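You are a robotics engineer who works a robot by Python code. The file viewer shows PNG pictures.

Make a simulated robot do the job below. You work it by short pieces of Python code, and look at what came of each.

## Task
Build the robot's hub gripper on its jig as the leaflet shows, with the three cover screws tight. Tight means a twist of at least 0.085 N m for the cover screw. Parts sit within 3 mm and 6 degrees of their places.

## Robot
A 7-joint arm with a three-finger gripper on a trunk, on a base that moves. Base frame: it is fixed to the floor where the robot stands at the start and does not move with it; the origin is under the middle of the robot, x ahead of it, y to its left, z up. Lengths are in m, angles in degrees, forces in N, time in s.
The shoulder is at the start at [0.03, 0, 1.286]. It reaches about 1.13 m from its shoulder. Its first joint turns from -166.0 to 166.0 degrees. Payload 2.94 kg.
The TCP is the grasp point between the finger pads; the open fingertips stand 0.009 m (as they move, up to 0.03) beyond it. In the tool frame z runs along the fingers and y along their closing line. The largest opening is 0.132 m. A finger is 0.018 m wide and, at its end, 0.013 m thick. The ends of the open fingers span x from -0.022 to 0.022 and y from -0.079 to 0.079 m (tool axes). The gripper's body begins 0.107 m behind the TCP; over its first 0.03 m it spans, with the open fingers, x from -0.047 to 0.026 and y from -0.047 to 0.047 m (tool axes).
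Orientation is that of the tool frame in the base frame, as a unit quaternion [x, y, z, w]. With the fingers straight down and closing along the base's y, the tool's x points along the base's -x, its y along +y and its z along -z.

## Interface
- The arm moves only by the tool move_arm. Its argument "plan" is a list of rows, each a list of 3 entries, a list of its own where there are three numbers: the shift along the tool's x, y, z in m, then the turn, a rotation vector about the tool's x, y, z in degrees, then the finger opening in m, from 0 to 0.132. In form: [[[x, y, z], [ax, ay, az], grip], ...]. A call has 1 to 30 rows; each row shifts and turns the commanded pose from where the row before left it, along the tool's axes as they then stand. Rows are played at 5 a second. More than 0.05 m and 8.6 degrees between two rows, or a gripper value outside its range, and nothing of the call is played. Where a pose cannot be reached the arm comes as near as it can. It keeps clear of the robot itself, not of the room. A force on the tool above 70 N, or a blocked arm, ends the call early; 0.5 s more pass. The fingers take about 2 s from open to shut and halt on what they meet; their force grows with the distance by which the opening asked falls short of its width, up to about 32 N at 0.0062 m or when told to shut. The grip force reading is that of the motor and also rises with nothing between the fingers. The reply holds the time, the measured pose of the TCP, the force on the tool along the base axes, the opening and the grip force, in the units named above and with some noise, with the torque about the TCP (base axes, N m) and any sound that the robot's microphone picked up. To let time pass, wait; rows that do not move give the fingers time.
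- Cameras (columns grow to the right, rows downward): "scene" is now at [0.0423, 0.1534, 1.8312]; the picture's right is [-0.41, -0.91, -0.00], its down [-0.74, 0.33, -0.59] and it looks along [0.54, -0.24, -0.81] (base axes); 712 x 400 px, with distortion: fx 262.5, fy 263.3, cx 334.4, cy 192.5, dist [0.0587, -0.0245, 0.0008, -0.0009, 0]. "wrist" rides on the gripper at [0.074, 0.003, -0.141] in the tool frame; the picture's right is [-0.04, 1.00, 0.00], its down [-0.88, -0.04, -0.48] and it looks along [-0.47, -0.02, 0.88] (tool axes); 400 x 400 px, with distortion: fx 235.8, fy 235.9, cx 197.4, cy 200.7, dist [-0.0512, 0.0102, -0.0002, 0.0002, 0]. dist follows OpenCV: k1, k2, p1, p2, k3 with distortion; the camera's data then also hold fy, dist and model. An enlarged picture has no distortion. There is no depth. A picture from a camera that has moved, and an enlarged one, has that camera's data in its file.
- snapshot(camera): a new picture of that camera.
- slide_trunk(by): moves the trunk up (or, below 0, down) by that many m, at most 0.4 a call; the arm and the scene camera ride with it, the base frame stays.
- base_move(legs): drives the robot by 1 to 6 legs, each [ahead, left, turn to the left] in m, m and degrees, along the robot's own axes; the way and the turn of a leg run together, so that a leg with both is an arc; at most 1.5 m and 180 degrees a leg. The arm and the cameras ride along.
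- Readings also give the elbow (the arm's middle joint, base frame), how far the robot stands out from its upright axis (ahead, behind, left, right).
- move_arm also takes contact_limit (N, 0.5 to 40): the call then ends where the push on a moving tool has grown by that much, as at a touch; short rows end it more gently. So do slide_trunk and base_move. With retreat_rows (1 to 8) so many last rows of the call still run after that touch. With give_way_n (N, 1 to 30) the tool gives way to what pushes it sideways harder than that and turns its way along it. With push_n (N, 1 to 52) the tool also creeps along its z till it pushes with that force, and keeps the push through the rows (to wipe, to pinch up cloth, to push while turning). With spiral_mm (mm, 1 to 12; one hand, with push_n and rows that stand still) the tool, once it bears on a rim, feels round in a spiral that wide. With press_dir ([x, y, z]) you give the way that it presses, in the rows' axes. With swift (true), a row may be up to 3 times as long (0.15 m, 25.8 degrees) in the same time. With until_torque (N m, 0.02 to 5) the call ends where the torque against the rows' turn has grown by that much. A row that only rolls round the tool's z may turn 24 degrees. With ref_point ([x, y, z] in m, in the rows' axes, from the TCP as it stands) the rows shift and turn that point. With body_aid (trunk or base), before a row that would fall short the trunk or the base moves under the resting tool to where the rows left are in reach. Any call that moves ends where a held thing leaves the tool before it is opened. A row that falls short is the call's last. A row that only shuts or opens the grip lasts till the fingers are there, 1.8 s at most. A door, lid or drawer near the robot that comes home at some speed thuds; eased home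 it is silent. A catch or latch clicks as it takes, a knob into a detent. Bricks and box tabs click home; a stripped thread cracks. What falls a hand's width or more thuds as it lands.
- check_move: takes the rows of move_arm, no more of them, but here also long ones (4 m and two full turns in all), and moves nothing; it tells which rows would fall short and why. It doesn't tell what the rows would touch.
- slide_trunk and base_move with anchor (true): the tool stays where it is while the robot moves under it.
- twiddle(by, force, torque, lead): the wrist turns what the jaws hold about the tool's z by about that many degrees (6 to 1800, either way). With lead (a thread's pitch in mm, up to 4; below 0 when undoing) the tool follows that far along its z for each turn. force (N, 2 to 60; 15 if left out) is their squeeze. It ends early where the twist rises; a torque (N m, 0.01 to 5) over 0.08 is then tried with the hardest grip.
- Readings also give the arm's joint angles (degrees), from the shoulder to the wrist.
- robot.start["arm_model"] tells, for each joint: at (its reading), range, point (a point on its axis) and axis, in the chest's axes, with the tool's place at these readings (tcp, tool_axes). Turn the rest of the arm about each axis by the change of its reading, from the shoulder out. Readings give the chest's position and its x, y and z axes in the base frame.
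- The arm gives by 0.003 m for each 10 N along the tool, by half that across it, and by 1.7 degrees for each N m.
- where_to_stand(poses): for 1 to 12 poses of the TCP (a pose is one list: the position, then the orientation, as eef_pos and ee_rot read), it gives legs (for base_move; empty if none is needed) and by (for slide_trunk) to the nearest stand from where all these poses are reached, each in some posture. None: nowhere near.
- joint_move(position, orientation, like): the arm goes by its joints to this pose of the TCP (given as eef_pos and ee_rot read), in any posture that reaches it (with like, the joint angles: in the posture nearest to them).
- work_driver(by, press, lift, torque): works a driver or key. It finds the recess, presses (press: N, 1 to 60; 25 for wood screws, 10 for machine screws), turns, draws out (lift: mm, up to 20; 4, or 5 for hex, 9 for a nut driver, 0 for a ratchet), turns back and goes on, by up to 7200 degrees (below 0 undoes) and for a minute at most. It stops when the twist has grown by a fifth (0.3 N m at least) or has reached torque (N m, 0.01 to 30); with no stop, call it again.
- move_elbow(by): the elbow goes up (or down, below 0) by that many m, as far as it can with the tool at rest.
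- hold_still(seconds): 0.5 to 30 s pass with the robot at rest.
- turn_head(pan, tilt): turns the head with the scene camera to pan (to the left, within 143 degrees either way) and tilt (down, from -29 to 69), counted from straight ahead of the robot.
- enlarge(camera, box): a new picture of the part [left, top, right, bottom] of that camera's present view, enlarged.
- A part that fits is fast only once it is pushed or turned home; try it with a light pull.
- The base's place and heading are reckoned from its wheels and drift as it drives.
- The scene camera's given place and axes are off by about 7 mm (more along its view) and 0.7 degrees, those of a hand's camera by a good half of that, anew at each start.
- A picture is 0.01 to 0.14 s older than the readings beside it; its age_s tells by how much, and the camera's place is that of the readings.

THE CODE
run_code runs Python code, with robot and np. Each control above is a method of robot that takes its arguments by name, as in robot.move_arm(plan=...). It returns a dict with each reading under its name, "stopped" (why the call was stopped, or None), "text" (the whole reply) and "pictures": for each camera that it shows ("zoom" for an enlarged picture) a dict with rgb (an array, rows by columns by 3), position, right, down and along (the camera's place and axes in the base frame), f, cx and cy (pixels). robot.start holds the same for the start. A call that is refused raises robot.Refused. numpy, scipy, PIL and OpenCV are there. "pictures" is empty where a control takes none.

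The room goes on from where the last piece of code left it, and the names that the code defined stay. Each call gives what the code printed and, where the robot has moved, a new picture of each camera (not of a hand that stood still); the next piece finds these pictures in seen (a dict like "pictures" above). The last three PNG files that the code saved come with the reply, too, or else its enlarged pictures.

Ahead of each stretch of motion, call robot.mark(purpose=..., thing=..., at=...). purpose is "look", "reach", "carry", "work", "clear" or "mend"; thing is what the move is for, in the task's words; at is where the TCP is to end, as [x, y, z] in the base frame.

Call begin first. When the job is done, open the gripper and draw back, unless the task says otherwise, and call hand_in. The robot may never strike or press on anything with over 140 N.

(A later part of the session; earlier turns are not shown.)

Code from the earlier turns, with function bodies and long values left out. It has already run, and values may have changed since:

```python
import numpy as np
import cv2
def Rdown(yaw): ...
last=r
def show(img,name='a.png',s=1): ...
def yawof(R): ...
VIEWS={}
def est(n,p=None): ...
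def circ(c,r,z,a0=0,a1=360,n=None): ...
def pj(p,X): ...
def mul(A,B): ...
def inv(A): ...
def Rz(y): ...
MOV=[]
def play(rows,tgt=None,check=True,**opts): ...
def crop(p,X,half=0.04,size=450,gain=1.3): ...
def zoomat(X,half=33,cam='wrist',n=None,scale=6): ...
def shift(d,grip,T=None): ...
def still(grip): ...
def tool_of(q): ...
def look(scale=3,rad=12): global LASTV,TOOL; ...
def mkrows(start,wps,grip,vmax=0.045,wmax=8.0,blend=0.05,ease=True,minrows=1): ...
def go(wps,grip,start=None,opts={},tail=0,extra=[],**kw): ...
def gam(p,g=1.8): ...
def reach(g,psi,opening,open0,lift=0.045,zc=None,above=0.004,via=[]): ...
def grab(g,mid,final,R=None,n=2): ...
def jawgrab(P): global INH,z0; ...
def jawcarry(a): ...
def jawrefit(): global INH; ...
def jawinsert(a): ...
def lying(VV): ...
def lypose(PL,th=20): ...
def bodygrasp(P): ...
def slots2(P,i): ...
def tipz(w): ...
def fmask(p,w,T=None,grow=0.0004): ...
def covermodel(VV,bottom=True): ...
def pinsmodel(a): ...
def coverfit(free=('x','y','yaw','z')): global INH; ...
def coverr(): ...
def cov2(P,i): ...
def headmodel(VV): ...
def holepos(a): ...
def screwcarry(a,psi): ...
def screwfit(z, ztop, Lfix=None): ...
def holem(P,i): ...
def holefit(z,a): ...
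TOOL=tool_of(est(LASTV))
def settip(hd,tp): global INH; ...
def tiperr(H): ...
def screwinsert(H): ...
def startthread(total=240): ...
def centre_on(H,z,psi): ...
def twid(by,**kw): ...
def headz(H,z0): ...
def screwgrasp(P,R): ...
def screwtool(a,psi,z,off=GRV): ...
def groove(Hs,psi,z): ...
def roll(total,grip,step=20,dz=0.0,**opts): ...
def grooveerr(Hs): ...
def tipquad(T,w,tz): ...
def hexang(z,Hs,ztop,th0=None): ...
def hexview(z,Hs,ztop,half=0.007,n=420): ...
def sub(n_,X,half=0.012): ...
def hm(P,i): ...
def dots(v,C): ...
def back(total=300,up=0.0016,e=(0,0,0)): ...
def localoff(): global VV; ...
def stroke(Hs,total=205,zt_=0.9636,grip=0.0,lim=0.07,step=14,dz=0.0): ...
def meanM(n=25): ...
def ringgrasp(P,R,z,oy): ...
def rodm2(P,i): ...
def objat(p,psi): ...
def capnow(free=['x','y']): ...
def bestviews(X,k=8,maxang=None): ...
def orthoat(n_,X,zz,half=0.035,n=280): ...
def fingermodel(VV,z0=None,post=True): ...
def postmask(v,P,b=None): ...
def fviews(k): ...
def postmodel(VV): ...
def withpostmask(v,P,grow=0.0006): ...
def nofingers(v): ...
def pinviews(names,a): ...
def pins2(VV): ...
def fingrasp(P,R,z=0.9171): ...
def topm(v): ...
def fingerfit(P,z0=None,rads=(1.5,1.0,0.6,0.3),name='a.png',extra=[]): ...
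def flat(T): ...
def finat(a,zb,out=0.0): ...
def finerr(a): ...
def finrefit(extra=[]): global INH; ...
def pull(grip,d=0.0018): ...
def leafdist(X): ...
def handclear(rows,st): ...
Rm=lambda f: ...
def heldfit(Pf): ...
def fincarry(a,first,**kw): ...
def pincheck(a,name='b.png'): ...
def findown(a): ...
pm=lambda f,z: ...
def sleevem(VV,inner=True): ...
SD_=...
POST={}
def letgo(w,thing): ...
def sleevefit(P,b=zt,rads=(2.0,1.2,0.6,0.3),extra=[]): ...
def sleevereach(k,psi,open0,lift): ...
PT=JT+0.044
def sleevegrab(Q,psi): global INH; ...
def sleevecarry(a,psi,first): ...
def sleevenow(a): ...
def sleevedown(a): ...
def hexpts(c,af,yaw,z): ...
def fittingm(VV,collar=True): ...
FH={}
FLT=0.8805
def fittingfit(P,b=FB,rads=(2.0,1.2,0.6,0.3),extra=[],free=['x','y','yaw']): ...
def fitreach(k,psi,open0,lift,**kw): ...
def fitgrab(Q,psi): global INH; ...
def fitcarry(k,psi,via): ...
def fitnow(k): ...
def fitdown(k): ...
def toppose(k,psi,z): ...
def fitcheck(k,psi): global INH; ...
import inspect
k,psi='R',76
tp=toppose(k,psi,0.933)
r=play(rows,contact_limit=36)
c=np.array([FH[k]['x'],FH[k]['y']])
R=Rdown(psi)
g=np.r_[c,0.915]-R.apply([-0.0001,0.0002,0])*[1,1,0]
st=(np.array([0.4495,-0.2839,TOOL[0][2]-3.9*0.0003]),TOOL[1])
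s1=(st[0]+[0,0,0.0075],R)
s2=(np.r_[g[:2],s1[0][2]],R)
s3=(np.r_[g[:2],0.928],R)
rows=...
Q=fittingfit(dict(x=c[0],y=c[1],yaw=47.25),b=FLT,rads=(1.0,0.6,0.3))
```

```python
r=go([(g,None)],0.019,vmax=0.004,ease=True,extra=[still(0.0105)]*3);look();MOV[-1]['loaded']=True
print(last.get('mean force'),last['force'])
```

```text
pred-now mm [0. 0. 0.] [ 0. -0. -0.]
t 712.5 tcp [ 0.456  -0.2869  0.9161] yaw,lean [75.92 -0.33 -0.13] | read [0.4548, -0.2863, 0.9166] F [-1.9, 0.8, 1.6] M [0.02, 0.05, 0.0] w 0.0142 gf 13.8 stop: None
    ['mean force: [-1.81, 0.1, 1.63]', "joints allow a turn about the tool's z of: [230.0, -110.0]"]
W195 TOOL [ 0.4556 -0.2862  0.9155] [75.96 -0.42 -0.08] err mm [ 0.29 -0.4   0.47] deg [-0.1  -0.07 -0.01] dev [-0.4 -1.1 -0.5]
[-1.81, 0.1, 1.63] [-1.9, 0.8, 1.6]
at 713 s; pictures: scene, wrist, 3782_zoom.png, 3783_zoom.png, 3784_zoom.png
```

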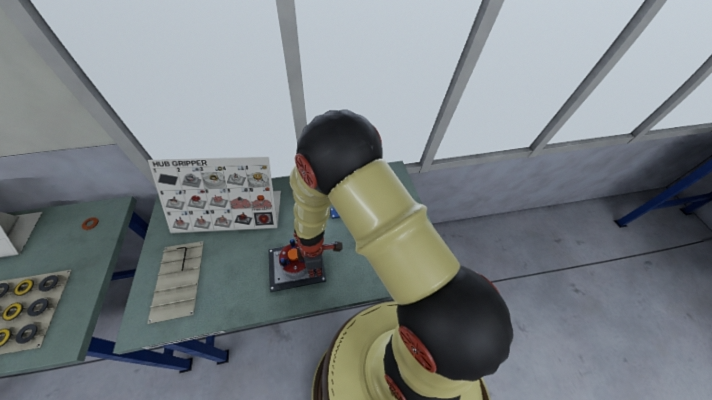

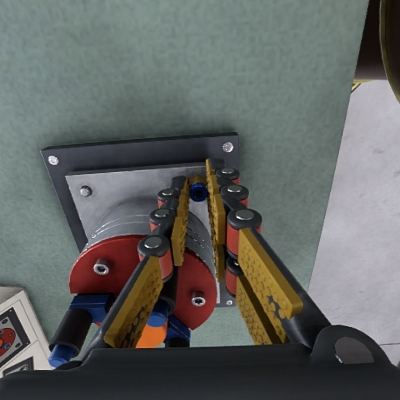

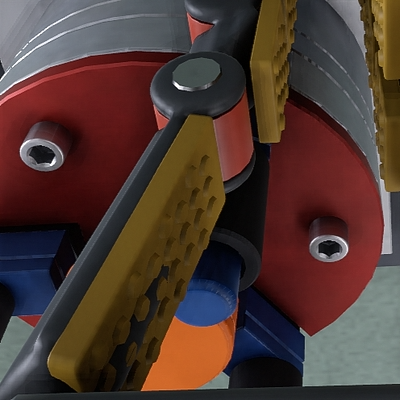

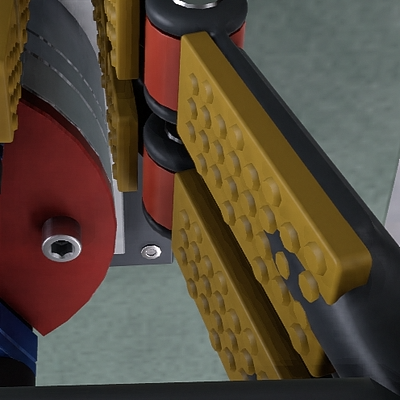

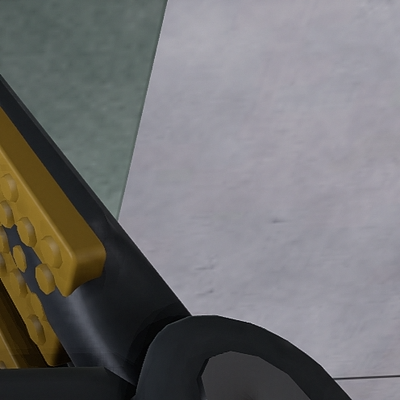

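```python
r=pull(0.0105,0.0016);print(r['text'][-300:])
```

```text
t 713.6 tcp [ 0.4581 -0.2857  0.9173] yaw,lean [76.   -0.56 -0.07] | read [0.4564, -0.2856, 0.9172] F [-2.7, 0.3, 0.0] M [-0.02, 0.08, -0.04] w 0.0142 gf 13.6 stop: None
    ['mean force: [-1.65, -0.38, -0.05]', "joints allow a turn about the tool's z of: [230.0, -110.0]", 'heard: pop']
W196 TOOL [ 0.456  -0.2861  0.917 ] [75.98 -0.51 -0.12]  dev [-2.6 -2.  -0.1]
pull: rose mm 1.51 force [-1.65, -0.38, -0.05]
]
trunk travel left (down, up): [-0.345, 0.195]
robot x, y, heading: [0.0542, -0.3675, -0.3]
stands out: [0.457, 0.301, 0.277, 0.27]
chest position: [0.0593, -0.3639, 1.2803]
chest axes: [[1.0, -0.0034, -0.0034], [0.0034, 1.0, -0.0016], [0.0034, 0.0016, 1.0]]
head pan, tilt: [-24.1, 53.8]
heard: pop
at 714 s; pictures: scene, wrist, 3798_zoom.png, 3799_zoom.png, 3800_zoom.png
```

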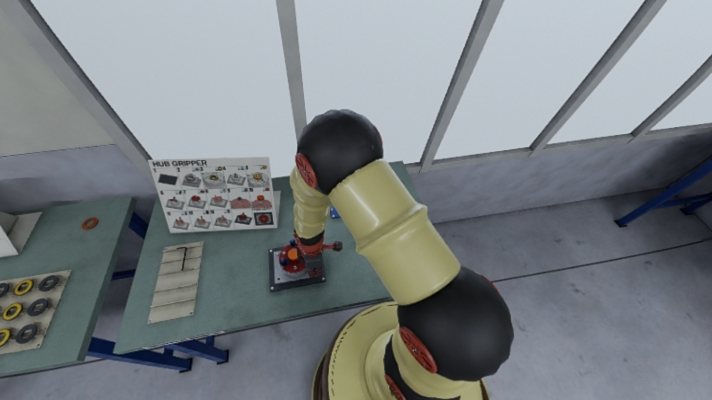

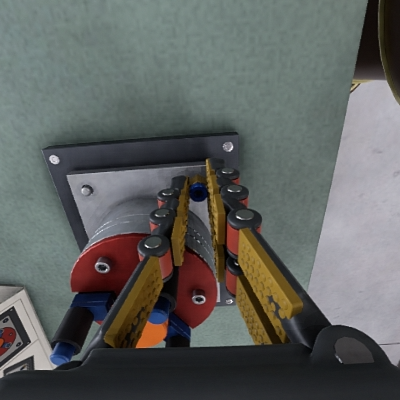

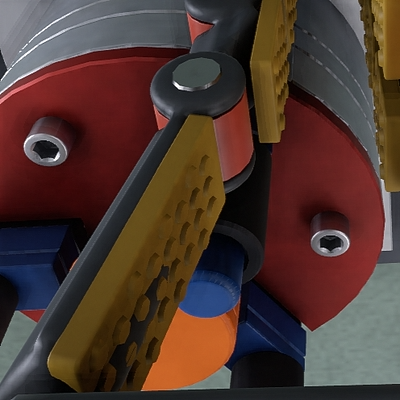

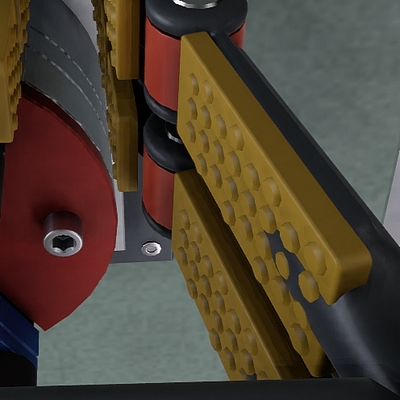

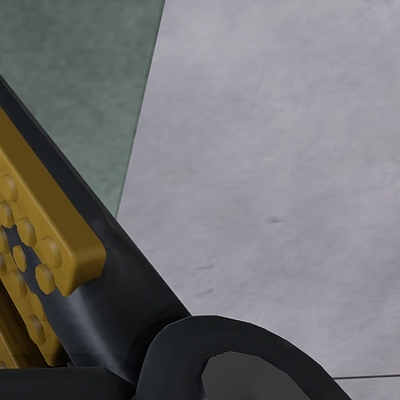

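```python
from PIL import Image
ims=[]
for box in ([205,205,250,232],[228,205,275,232],[185,208,230,235],[160,188,205,215]):
    z=robot.enlarge(camera='scene',box=box)['pictures']['zoom']['rgb'];ims.append(z);print(z.shape)
H=max(i.shape[0] for i in ims);W=max(i.shape[1] for i in ims)
M=np.zeros((2*H,2*W,3),np.uint8)
for n,i in enumerate(ims): M[(n//2)*H:(n//2)*H+i.shape[0],(n%2)*W:(n%2)*W+i.shape[1]]=i
Image.fromarray(M).save('a.png')
import os,glob
print(sorted(glob.glob('*.png'),key=os.path.getmtime)[:40])
```

```text
(398, 712, 3)
(398, 712, 3)
(398, 712, 3)
(398, 712, 3)
['c.png', 'leaf.png', 'b.png', 'a.png']
at 714 s; pictures: a.png
```

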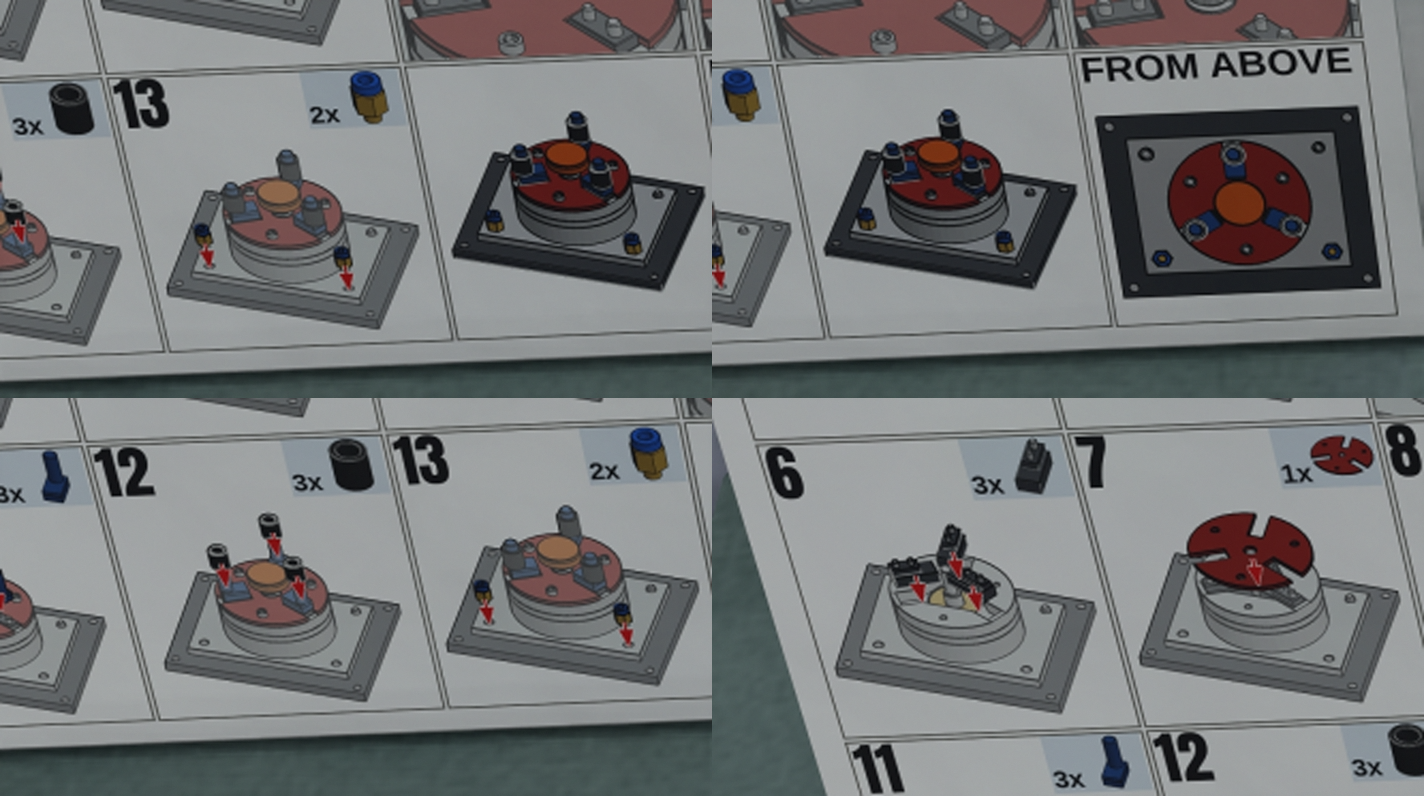

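```python
print(len(MOV))
for i,m in enumerate(MOV[-95:],len(MOV)-95):
    if m['opts'] or m['stopped']:
        print(i,m['after'] if 'after' in m else None,np.round(m['rel'][0]*1e3,1),len(m.get('rows',[])),m['opts'],(m['stopped'] or '')[:40], None if m.get('tgt') is None else np.round(m['tgt'][0],4), m['rows'][-1][2] if m.get('rows') else None)
ims=[]
for box in ([160,208,205,233],[228,188,273,213],[188,188,233,213],[155,170,200,195]):
    z=robot.enlarge(camera='scene',box=box)['pictures']['zoom']['rgb'];ims.append(z)
H=max(i.shape[0] for i in ims);W=max(i.shape[1] for i in ims)
M=np.zeros((2*H,2*W,3),np.uint8)
for n,i in enumerate(ims): M[(n//2)*H:(n//2)*H+i.shape[0],(n%2)*W:(n%2)*W+i.shape[1]]=i
Image.fromarray(M).save('a.png')
```

```text
204
111 W113 [0.8 1.9 2.1] 29 {} stopped in row 15: the torque grew by th None 0.0
118 W119 [ 0.4 -0.4 26.8] 14 {'contact_limit': 4} stopped in row 13: the force on the tool [ 0.5145 -0.2321  0.9671] 0.0
122 W122 [-186.2  172.  -105.3] 20 {} stopped in row 8: the held thing left th [ 0.5143 -0.232   0.9978] 0.0
124 W124 [ 0.7 -0.2  6.6] 7 {'contact_limit': 3} stopped in row 7: the force on the tool  [ 0.3969 -0.4638  0.8892] 0.048
129 W129 [-1.1 -0.1 12.1] 15 {'contact_limit': 5} stopped in row 7: the force on the tool  [ 0.5149 -0.2318  0.9805] 0.035
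130 W130 [ 0.4  0.2 11.2] 12 {'contact_limit': 12} stopped in row 12: the force on the tool None 0.035
137 W136 [ 0.1 -0.3 21. ] 10 {'contact_limit': 4}  [ 0.504  -0.1912  1.0055] 0.0
139 W138 [-0.3  0.4 10.3] 12 {'contact_limit': 6} stopped in row 7: the force on the tool  [ 0.504  -0.1914  0.9938] 0.0
140 W139 [-0.3  0.1 11.2] 12 {'contact_limit': 14} stopped in row 12: the force on the tool None 0.0
147 W145 [-0.4 -0.8 22.3] 10 {'contact_limit': 4}  [ 0.4856 -0.2622  1.0043] 0.0
148 W146 [ 0.8  0.4 10.6] 13 {'contact_limit': 6}  [ 0.4856 -0.2622  0.9931] 0.0
149 W147 [0. 0. 7.] 7 {'contact_limit': 11} stopped in row 6: the force on the tool  None 0.0
152 W149 [ 29.8 480.7  73.2] 26 {'swift': True}  [ 0.2691 -0.6925  0.9221] 0.024
155 W152 [ 0.4 -0.2 22.4] 10 {'contact_limit': 4}  [ 0.556  -0.2418  1.0052] 0.0
156 W153 [-0.4 -0.3 11.3] 13 {'contact_limit': 6} stopped in row 13: the force on the tool [ 0.556  -0.2418  0.994 ] 0.0
163 W159 [-0.4 -0.1 37.2] 24 {'contact_limit': 11} stopped in row 24: the force on the tool [ 0.5562 -0.2411  0.9847] 0.0
165 W161 [ 0.4  0.  14.2] 12 {'contact_limit': 24} stopped in row 12: the force on the tool None 0.0
171 W166 [ 0.  -0.2 36.7] 17 {'contact_limit': 8}  [ 0.5021 -0.1906  0.9857] 0.0
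177 W171 [ 0.  -0.8 36.7] 17 {'contact_limit': 8} stopped in row 7: the force on the tool  [ 0.4856 -0.2639  0.9868] 0.0
178 W172 [ 0.3  0.5 32.8] 15 {'contact_limit': 9}  None 0.0
183 W176 [-2.  -1.4  4.8] 4 {'contact_limit': 4}  [ 0.4553 -0.2857  0.9238] 0.0
184 W177 [-0.  -0.1 13.5] 16 {'contact_limit': 6} stopped in row 16: the force on the tool [ 0.4553 -0.2857  0.9103] 0.0
185 W178 [ 0.   0.  10.8] 9 {'contact_limit': 18} stopped in row 7: the force on the tool  None 0.0
187 W180 [ 0.   0.  15.6] 13 {'contact_limit': 30} stopped in row 13: the force on the tool None 0.0
190 W183 [ 0.3  0.2 17.1] 23 {'contact_limit': 30} stopped in row 23: the force on the tool None 0.0
192 W185 [-0.3 -0.4 20.8] 16 {'contact_limit': 36} stopped in row 16: the force on the tool None 0.0
193 W186 [ 1.1 -3.4  8.9] 10 {'contact_limit': 5}  [ 0.4553 -0.2857  0.918 ] 0.021
197 W190 [ 0.9  0.2 11.7] 9 {'contact_limit': 4}  [ 0.4556 -0.2849  0.9265] 0.0
198 W191 [-0.7  0.1 19. ] 17 {'contact_limit': 17} stopped in row 17: the force on the tool [ 0.4557 -0.2849  0.907 ] 0.0
200 W193 [-0.1  0.1 20.8] 16 {'contact_limit': 36} stopped in row 16: the force on the tool None 0.0
201 W194 [ 0.4 -6.1 -1.2] 11 {'contact_limit': 5}  [ 0.4553 -0.2857  0.928 ] 0.021
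at 714 s; pictures: a.png
```

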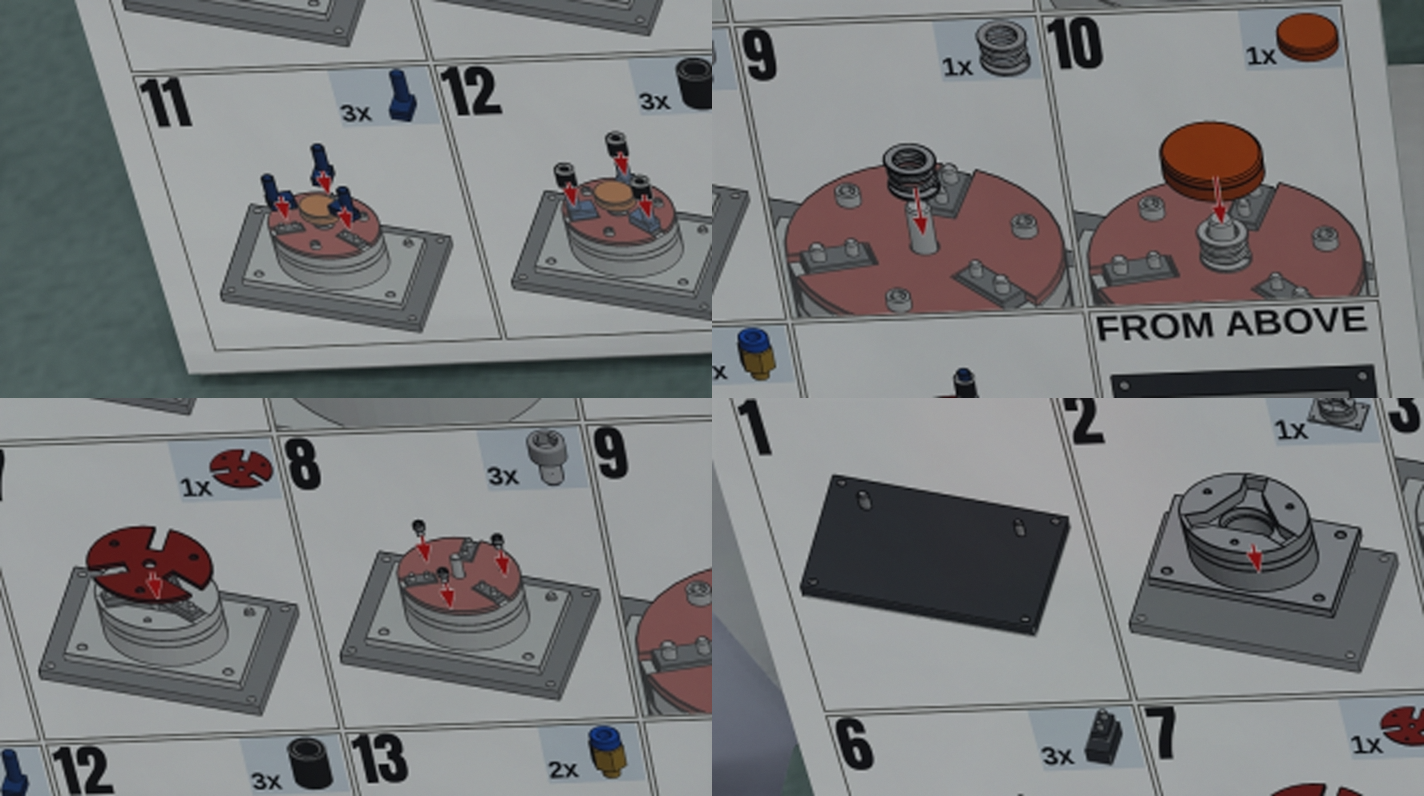

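```python
X=np.r_[c,FLT+0.008]
ims=[]
for n in ['W191','W192','W193','W194','W195','W196']:
    p=est(n,VIEWS[n]) 
    q=crop(p,X,half=0.02,size=480)
    a=np.radians(47.25+30+60*np.arange(7));hexb=np.c_[c[0]+0.0139/np.sqrt(3)*np.cos(a),c[1]+0.0139/np.sqrt(3)*np.sin(a),np.full(7,FLT)]
    u=pj(q,hexb);im=q['rgb'].copy()
    for uu in u: cv2.circle(im,(int(round(uu[0])),int(round(uu[1]))),2,(255,0,255),-1)
    cv2.putText(im,n,(5,20),0,0.7,(255,255,255),2);ims.append(im)
show(np.vstack([np.hstack(ims[:3]),np.hstack(ims[3:])]))
```

```text
at 714 s; pictures: a.png
```

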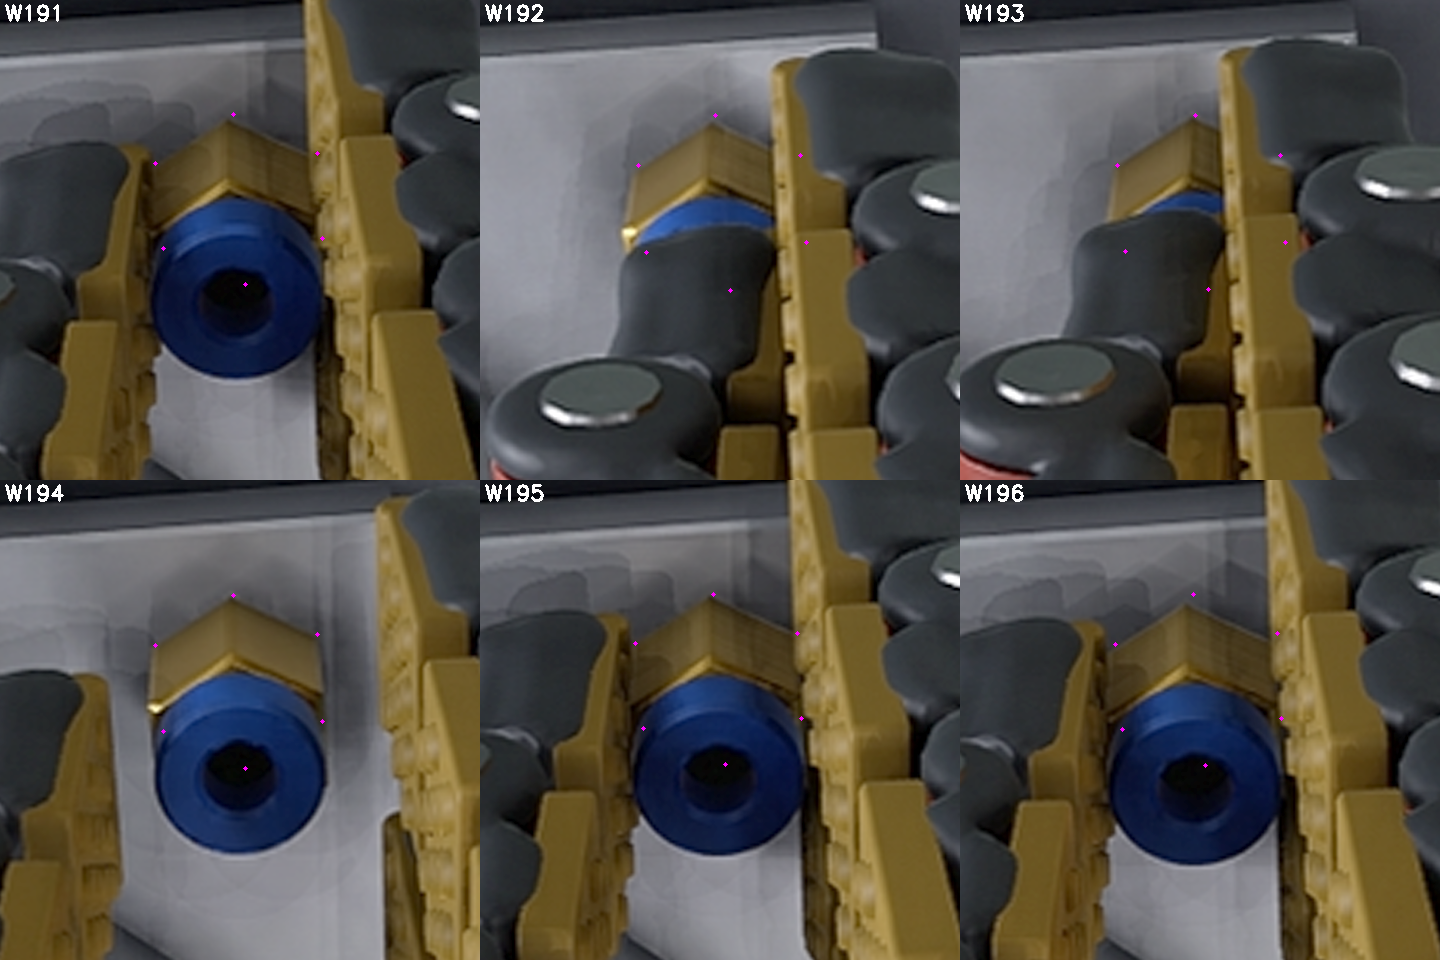

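```python
robot.mark(purpose='mend',thing='air fitting',at=(TOOL[0]+[0,0,0.018]).tolist())
zrel=0.9155-FLT   # TCP height above the hex bottom in this grip
MOV[-1]['rebase']=True
st=(TOOL[0]+[0.0003,0,0],TOOL[1]);T=(np.r_[c+[0.0002,-0.0005],FLT+zrel+0.017],Rdown(psi+1))
s1=(st[0]+[-0.0006,0,0.008],st[1])
rows=[still(0.0)]+mkrows(st,[s1],0.0,vmax=0.003,ease=False)+mkrows(s1,[T],0.0,vmax=0.004,ease=False)
play(rows,T);look();MOV[-1]['rebase']=True
b=TOOL[0][2]-zrel
Q=fittingfit(dict(x=c[0],y=c[1],yaw=47.25),b=b,rads=(1.2,0.6,0.3),extra=[circ(c,0.00413,0.8799)])
INH=mul(inv(TOOL),(np.array([Q['x'],Q['y'],b]),Rz(Q['yaw'])));print(INH[0]*1e3,(np.array([Q['x'],Q['y']])-c)*1e3,b-FLT)
```

```text
t 715.6 tcp [ 0.4554 -0.2868  0.9318] yaw,lean [76.83  0.65  0.29] | read [0.4551, -0.2862, 0.9318] F [0.0, 0.1, -0.4] M [0.0, -0.03, -0.03] w 0.0128 gf 32.0 stop: None
    ["joints allow a turn about the tool's z of: [230.0, -100.0]"]
W197 TOOL [ 0.4548 -0.2871  0.9321] [76.8   0.56  0.21] err mm [-0.57 -0.98 -0.43] deg [ 0.21 -0.56 -0.21] dev [-0.7 -1.7  0.6]
{'x': 0.45465, 'y': -0.28636, 'yaw': 50.61} n 53 / 55 med px 0.36
[-0.478   0.5759 34.9996] [-0.4799 -0.7593] 0.016570996804866955
at 716 s; pictures: scene, wrist, a.png
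```

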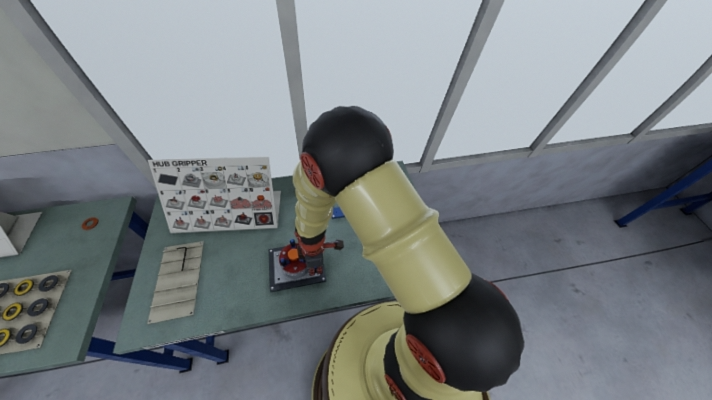

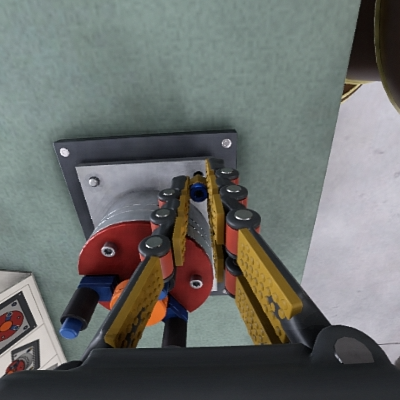

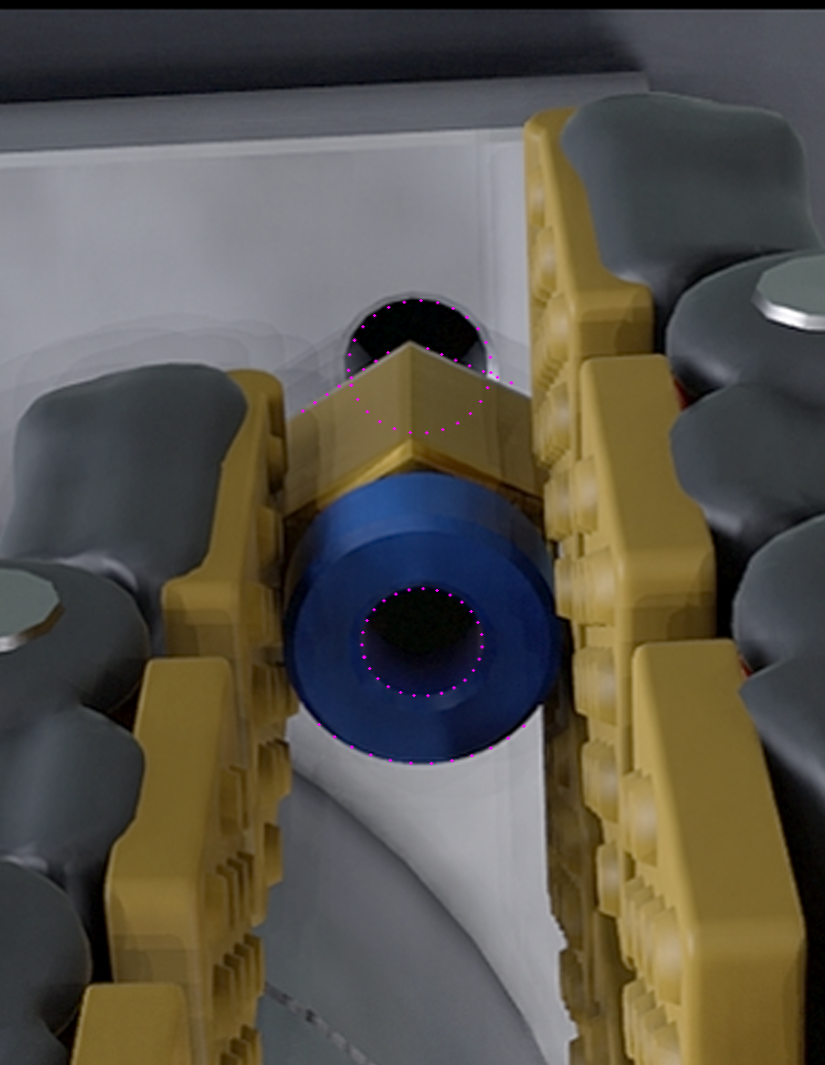

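```python
INH=mul(inv(TOOL),(np.array([Q['x']+0.0001,Q['y']-0.0001,b]),Rz(47.5)))
e=fitdown(k)
```

```text
pred-now mm [ 0. -0.  0.] [ 0. -0.  0.]
t 716.8 tcp [ 0.4558 -0.2864  0.9257] yaw,lean [76.85  0.65  0.14] | read [0.4542, -0.2863, 0.9287] F [0.3, 0.1, -0.4] M [0.02, -0.02, -0.01] w 0.0128 gf 32.2 stop: None
    ["joints allow a turn about the tool's z of: [230.0, -100.0]"]
W198 TOOL [ 0.4551 -0.2856  0.927 ] [76.74  0.52  0.19] err mm [-0.08  0.64 -0.04] deg [-0.01  0.04 -0.05] dev [-0.9 -1.   1.4]
{'x': 0.45494, 'y': -0.28486, 'yaw': 50.4} n 53 / 55 med px 0.35
vs held (tool) [-0.08  0.11 -0.  ] hex vs leaflet 3.1 vs seat [-0.11  0.64 11.46]
pred-now mm [ 0.02 -0.13  0.01] [ 0.01 -0.02  0.03]
t 720.7 tcp [ 0.4555 -0.2858  0.914 ] yaw,lean [76.82  0.41  0.18] | read [0.4557, -0.2854, 0.9157] F [-1.6, -0.5, -1.5] M [0.02, 0.07, 0.03] w 0.0128 gf 32.1 stop: stopped in row 16: the force on the tool changed by as much as was asked; the commanded pose now lies on the row's line, as far along as the tool got
    ["joints allow a turn about the tool's z of: [230.0, -100.0]", 'heard: snap', "stopped in row 16: the force on the tool changed by as much as was asked; the commanded pose now lies on the row's line, as far along as the tool got"]
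W199 TOOL [ 0.4553 -0.2863  0.9154] [76.79  0.4   0.18] err mm [ 0.16 -0.04  1.88] deg [-0.02  0.13  0.02] dev [-0.5 -2.1  1.6]
{'x': 0.45515, 'y': -0.28552, 'yaw': 47.92} n 54 / 55 med px 0.25
vs held (tool) [-0.11  0.09 -0.  ] hex vs leaflet 0.7 vs seat [ 0.09 -0.05 -0.12]
at 721 s; pictures: scene, wrist, a.png
```

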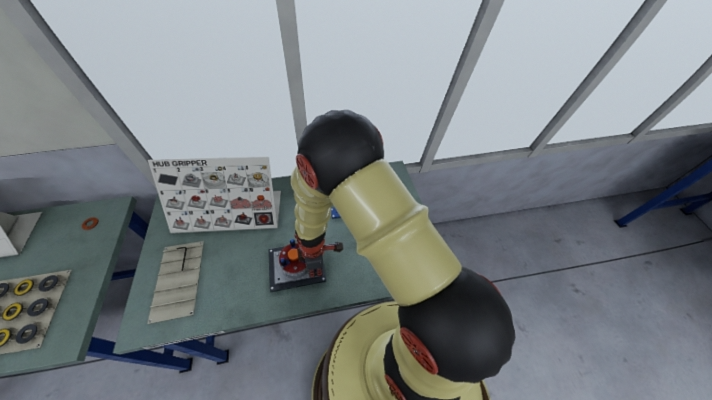

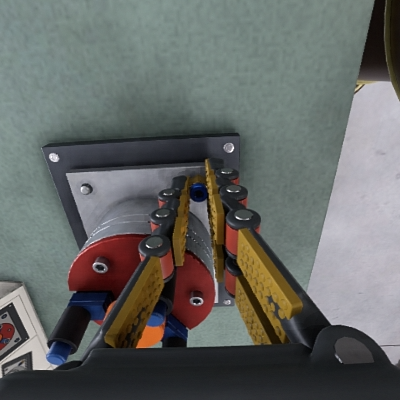

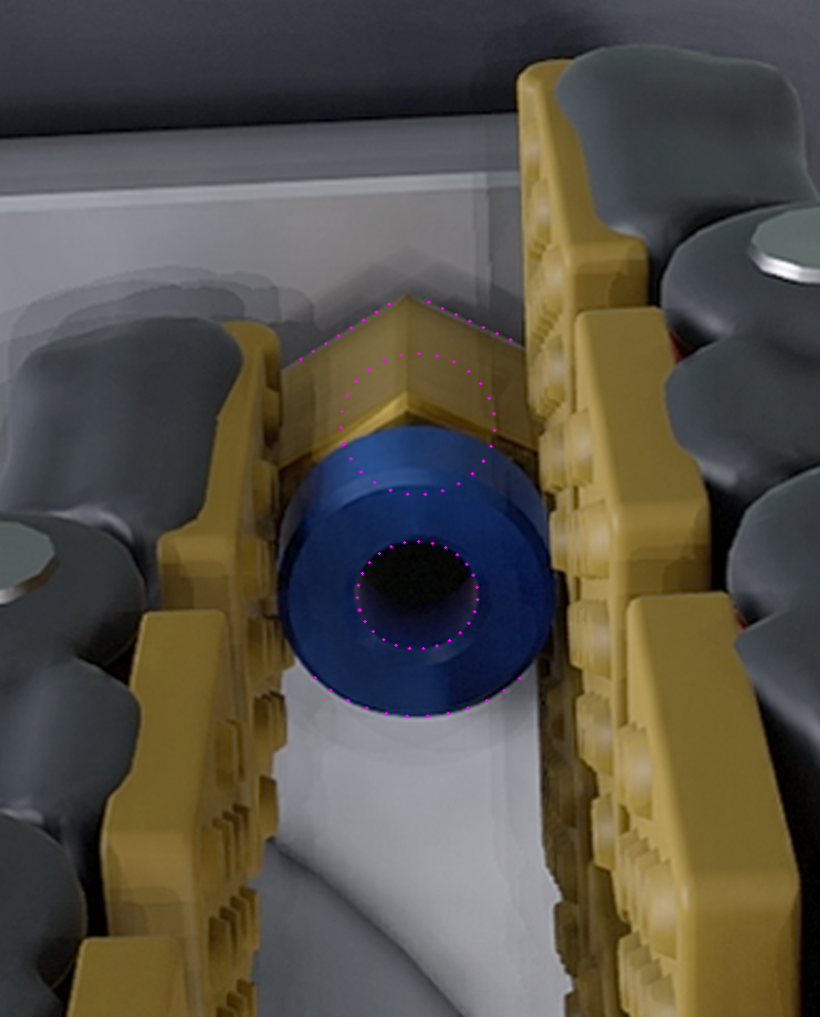

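```python
r=robot.hold_still(seconds=0.6);print(r['text'])
```

```text
time_s: 721.3
eef_pos: [0.4557, -0.2853, 0.9158]
ee_rot: [-0.621, 0.784, -0.002, 0.004]
force: [-0.1, -0.9, -1.0]
mean force: [-1.17, -0.14, -1.14]
moment: [-0.01, 0.01, 0.04]
width: 0.0128
gripper_force: 31.7
joint angles: [-12.3, 8.8, 50.1, 109.3, 0.1, 11.1, -64.8]
elbow: [0.327, -0.3142, 1.5817]
trunk travel left (down, up): [-0.345, 0.195]
robot x, y, heading: [0.0542, -0.3675, -0.3]
stands out: [0.452, 0.301, 0.276, 0.27]
chest position: [0.0598, -0.3641, 1.2803]
chest axes: [[1.0, -0.0035, -0.0038], [0.0035, 1.0, -0.0014], [0.0038, 0.0014, 1.0]]
head pan, tilt: [-24.1, 53.8]
at 721 s; pictures: scene, wrist
```

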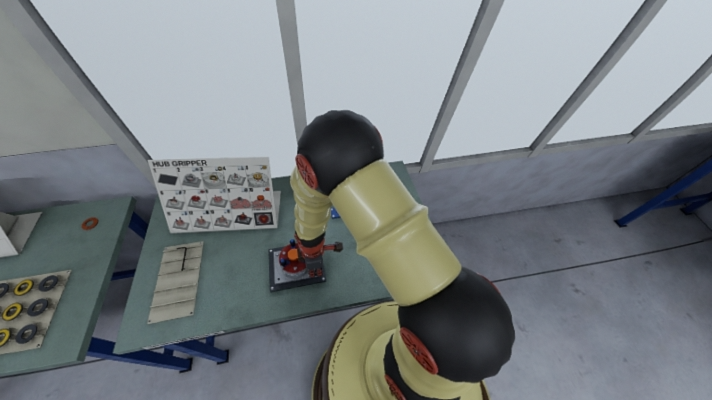

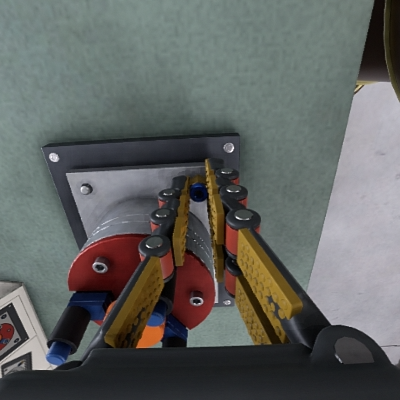

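```python
robot.mark(purpose='work',thing='air fitting',at=(TOOL[0]+[0,0,0.0005]).tolist())
z0_=TOOL[0][2]
r=play([shift([-0.0001,0,0.00025],0.0)]*2+[still(0.0)]*3);look();MOV[-1]['loaded']=True
print('rose',(TOOL[0][2]-z0_)*1e3,r.get('mean force'))
```

```text
t 722.4 tcp [ 0.4572 -0.2866  0.9138] yaw,lean [76.77  0.51 -0.05] | read [0.4557, -0.2853, 0.9158] F [1.5, -2.8, -5.1] M [-0.04, -0.04, 0.0] w 0.0128 gf 32.6 stop: None
    ['mean force: [1.45, -2.44, -4.83]', "joints allow a turn about the tool's z of: [230.0, -100.0]"]
W200 TOOL [ 0.4553 -0.2862  0.9154] [76.81  0.39  0.06]  dev [-1.8 -1.6  1.6]
rose -0.0017466464102833257 [1.45, -2.44, -4.83]
at 722 s; pictures: scene, wrist, 3877_zoom.png, 3878_zoom.png, 3879_zoom.png
```

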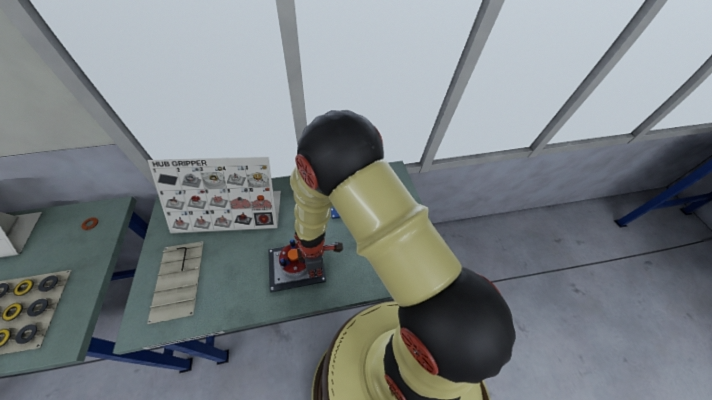

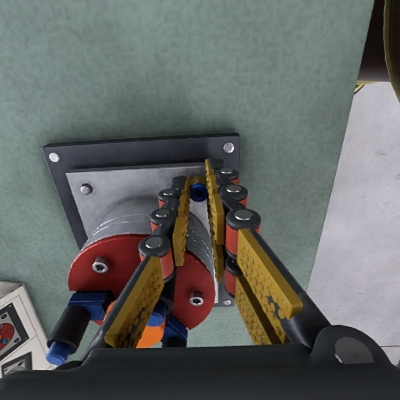

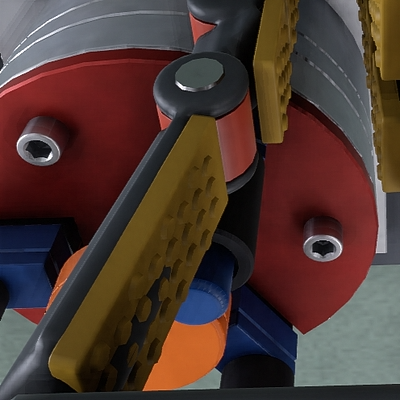

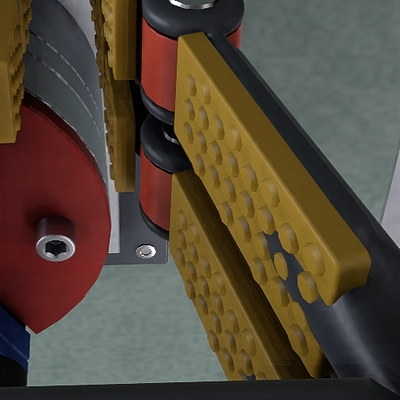

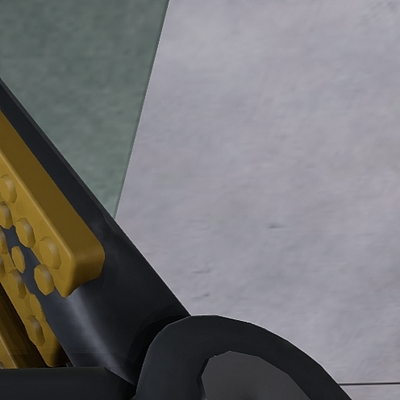

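```python
ims=[]
for n in ['W177','W178','W180','W183','W184','W199']:
    p=est(n,VIEWS[n]) 
    q=crop(p,X,half=0.02,size=480)
    u=pj(q,hexb);im=q['rgb'].copy()
    for uu in u: cv2.circle(im,(int(round(uu[0])),int(round(uu[1]))),2,(255,0,255),-1)
    u=pj(q,circ(c,0.00293,FLT+0.0195))
    for uu in u: cv2.circle(im,(int(round(uu[0])),int(round(uu[1]))),1,(255,0,255),-1)
    T_=tool_of(est(n));print(n,T_[0],yawof(T_[1]))
    cv2.putText(im,n,(5,20),0,0.7,(255,255,255),2);ims.append(im)
show(np.vstack([np.hstack(ims[:3]),np.hstack(ims[3:])]))
ims=[]
for n,a in [('W159',0),('W161',0),('W162',0),('W166',120),('W171',240),('W172',240)]:
    p=est(n,VIEWS[n]);P_=POST[a];P_=np.array([P_['x'],P_['y']]) if isinstance(P_,dict) else np.array(P_[:2])
    q=crop(p,np.r_[P_,0.968],half=0.025,size=480,gain=1.8);im=q['rgb'].copy()
    T_=tool_of(est(n));print(n,T_[0],yawof(T_[1]))
    cv2.putText(im,n,(5,20),0,0.7,(255,255,255),2);ims.append(im)
show(np.vstack([np.hstack(ims[:3]),np.hstack(ims[3:])]),'b.png')
print(POST)
```

```text
W177 [ 0.4554 -0.2855  0.9124] [75.9301 -0.0368  0.1001]
W178 [ 0.4556 -0.2855  0.912 ] [75.9209 -0.0526  0.0689]
W180 [ 0.4554 -0.2854  0.9101] [75.9989 -0.0912  0.0223]
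W183 [ 0.4557 -0.2856  0.9101] [76.027  -0.187  -0.0841]
W184 [ 0.4486 -0.2847  0.9338] [76.0042 -0.0176  0.1401]
W199 [ 0.4553 -0.2863  0.9154] [76.7884  0.4047  0.1752]
W159 [ 0.5568 -0.2411  0.9888] [-32.1716  -0.0506  -0.0235]
W161 [ 0.557  -0.2411  0.9886] [-32.152    0.0756   0.0331]
W162 [ 0.6631 -0.0082  0.9037] [-39.6474  -0.0407  -0.105 ]
W166 [ 0.5014 -0.1906  0.9888] [-44.9993  -0.0109   0.1821]
W171 [ 0.4865 -0.2639  1.019 ] [68.12   -0.0752  0.1965]
W172 [ 0.4855 -0.264   0.9881] [68.1091 -0.0319 -0.0543]
{120: array([ 0.5022, -0.1901]), 240: array([ 0.4852, -0.2631]), 0: array([ 0.5566, -0.2408])}
at 722 s; pictures: a.png, b.png
```

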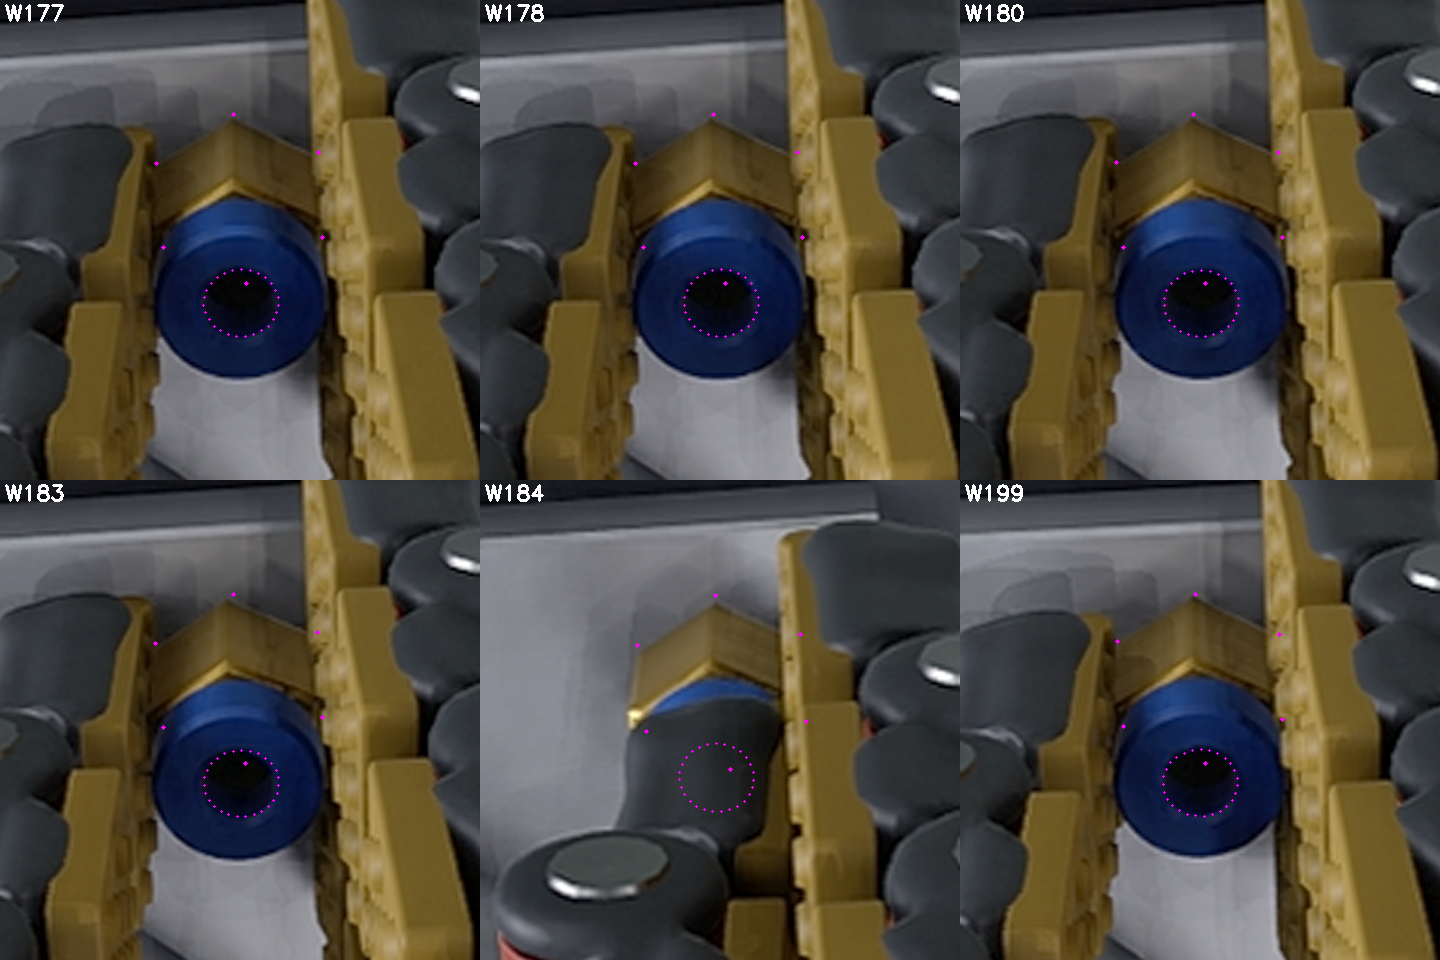

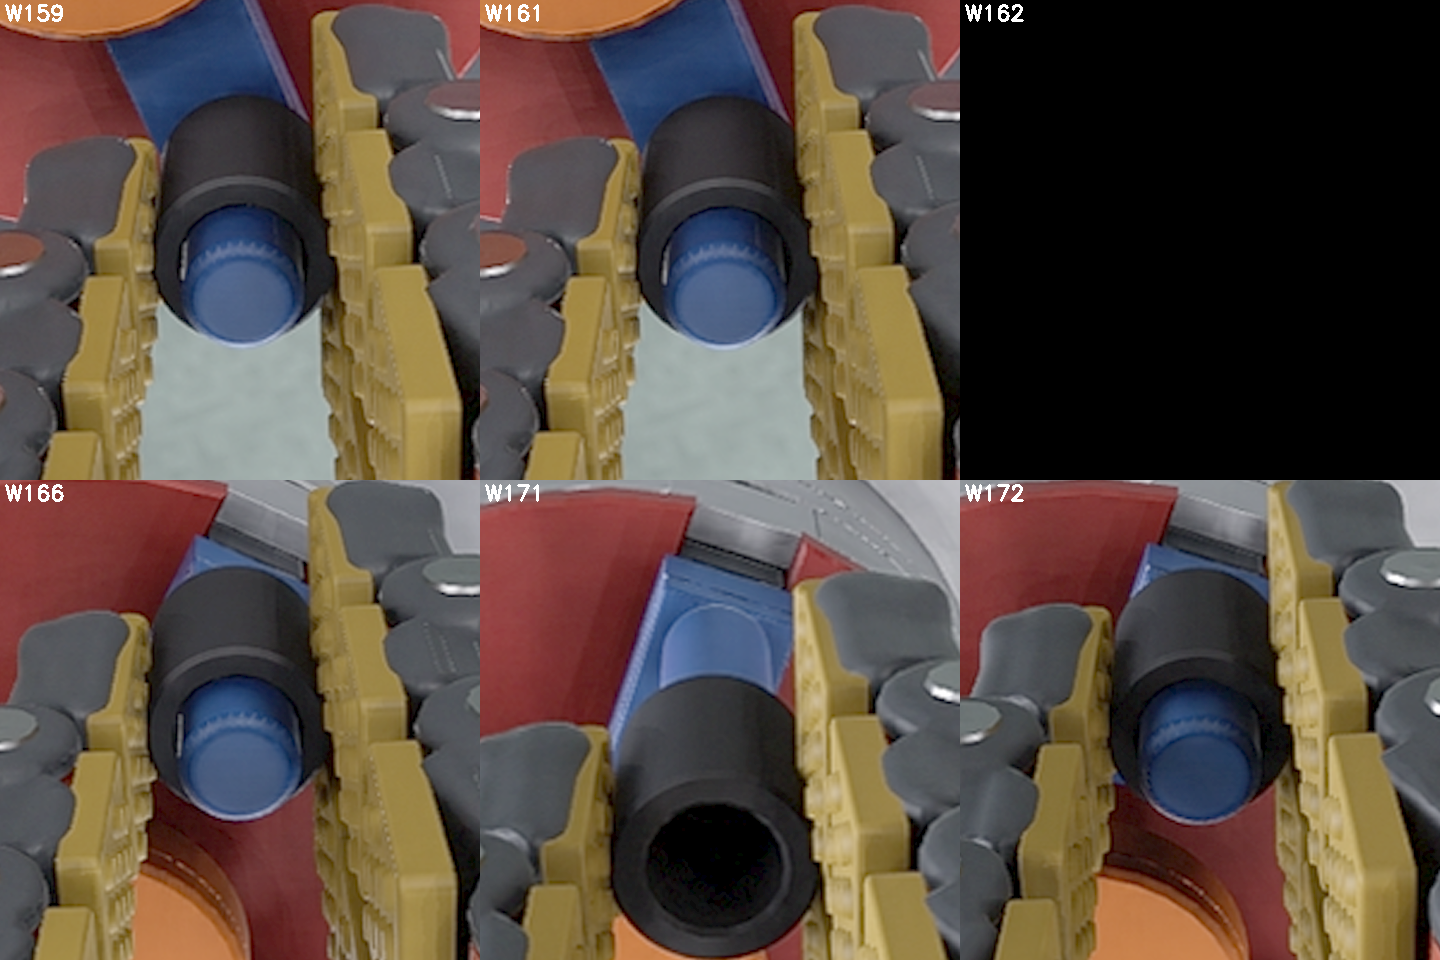

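```python
print(SD_,PT)
z=zoomat([*POST[0],0.962],(38,38));show(gam(z,2.0),'a.png',2)
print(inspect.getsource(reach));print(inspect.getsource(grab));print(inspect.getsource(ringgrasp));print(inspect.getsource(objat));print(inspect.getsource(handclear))
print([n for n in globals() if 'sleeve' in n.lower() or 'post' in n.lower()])
```

```text
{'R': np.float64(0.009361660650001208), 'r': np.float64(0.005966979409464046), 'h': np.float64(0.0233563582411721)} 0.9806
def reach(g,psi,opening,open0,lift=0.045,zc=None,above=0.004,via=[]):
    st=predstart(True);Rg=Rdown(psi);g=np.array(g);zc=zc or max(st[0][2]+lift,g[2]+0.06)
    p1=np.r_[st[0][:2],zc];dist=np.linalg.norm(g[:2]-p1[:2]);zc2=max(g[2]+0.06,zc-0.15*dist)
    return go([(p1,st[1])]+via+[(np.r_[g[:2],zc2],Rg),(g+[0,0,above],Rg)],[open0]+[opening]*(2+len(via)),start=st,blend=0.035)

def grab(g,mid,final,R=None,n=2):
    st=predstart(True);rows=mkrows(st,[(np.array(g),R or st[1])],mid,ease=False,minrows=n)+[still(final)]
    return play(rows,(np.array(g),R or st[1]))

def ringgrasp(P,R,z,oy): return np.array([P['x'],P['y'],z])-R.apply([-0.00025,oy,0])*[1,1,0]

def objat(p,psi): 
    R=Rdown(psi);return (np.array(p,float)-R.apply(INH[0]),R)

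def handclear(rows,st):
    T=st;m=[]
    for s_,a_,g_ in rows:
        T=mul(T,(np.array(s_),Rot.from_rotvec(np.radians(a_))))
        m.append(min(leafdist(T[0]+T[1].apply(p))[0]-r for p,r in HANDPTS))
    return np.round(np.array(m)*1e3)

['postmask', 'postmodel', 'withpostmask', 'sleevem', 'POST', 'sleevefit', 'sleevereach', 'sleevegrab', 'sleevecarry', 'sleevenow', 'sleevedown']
at 722 s; pictures: a.png
```

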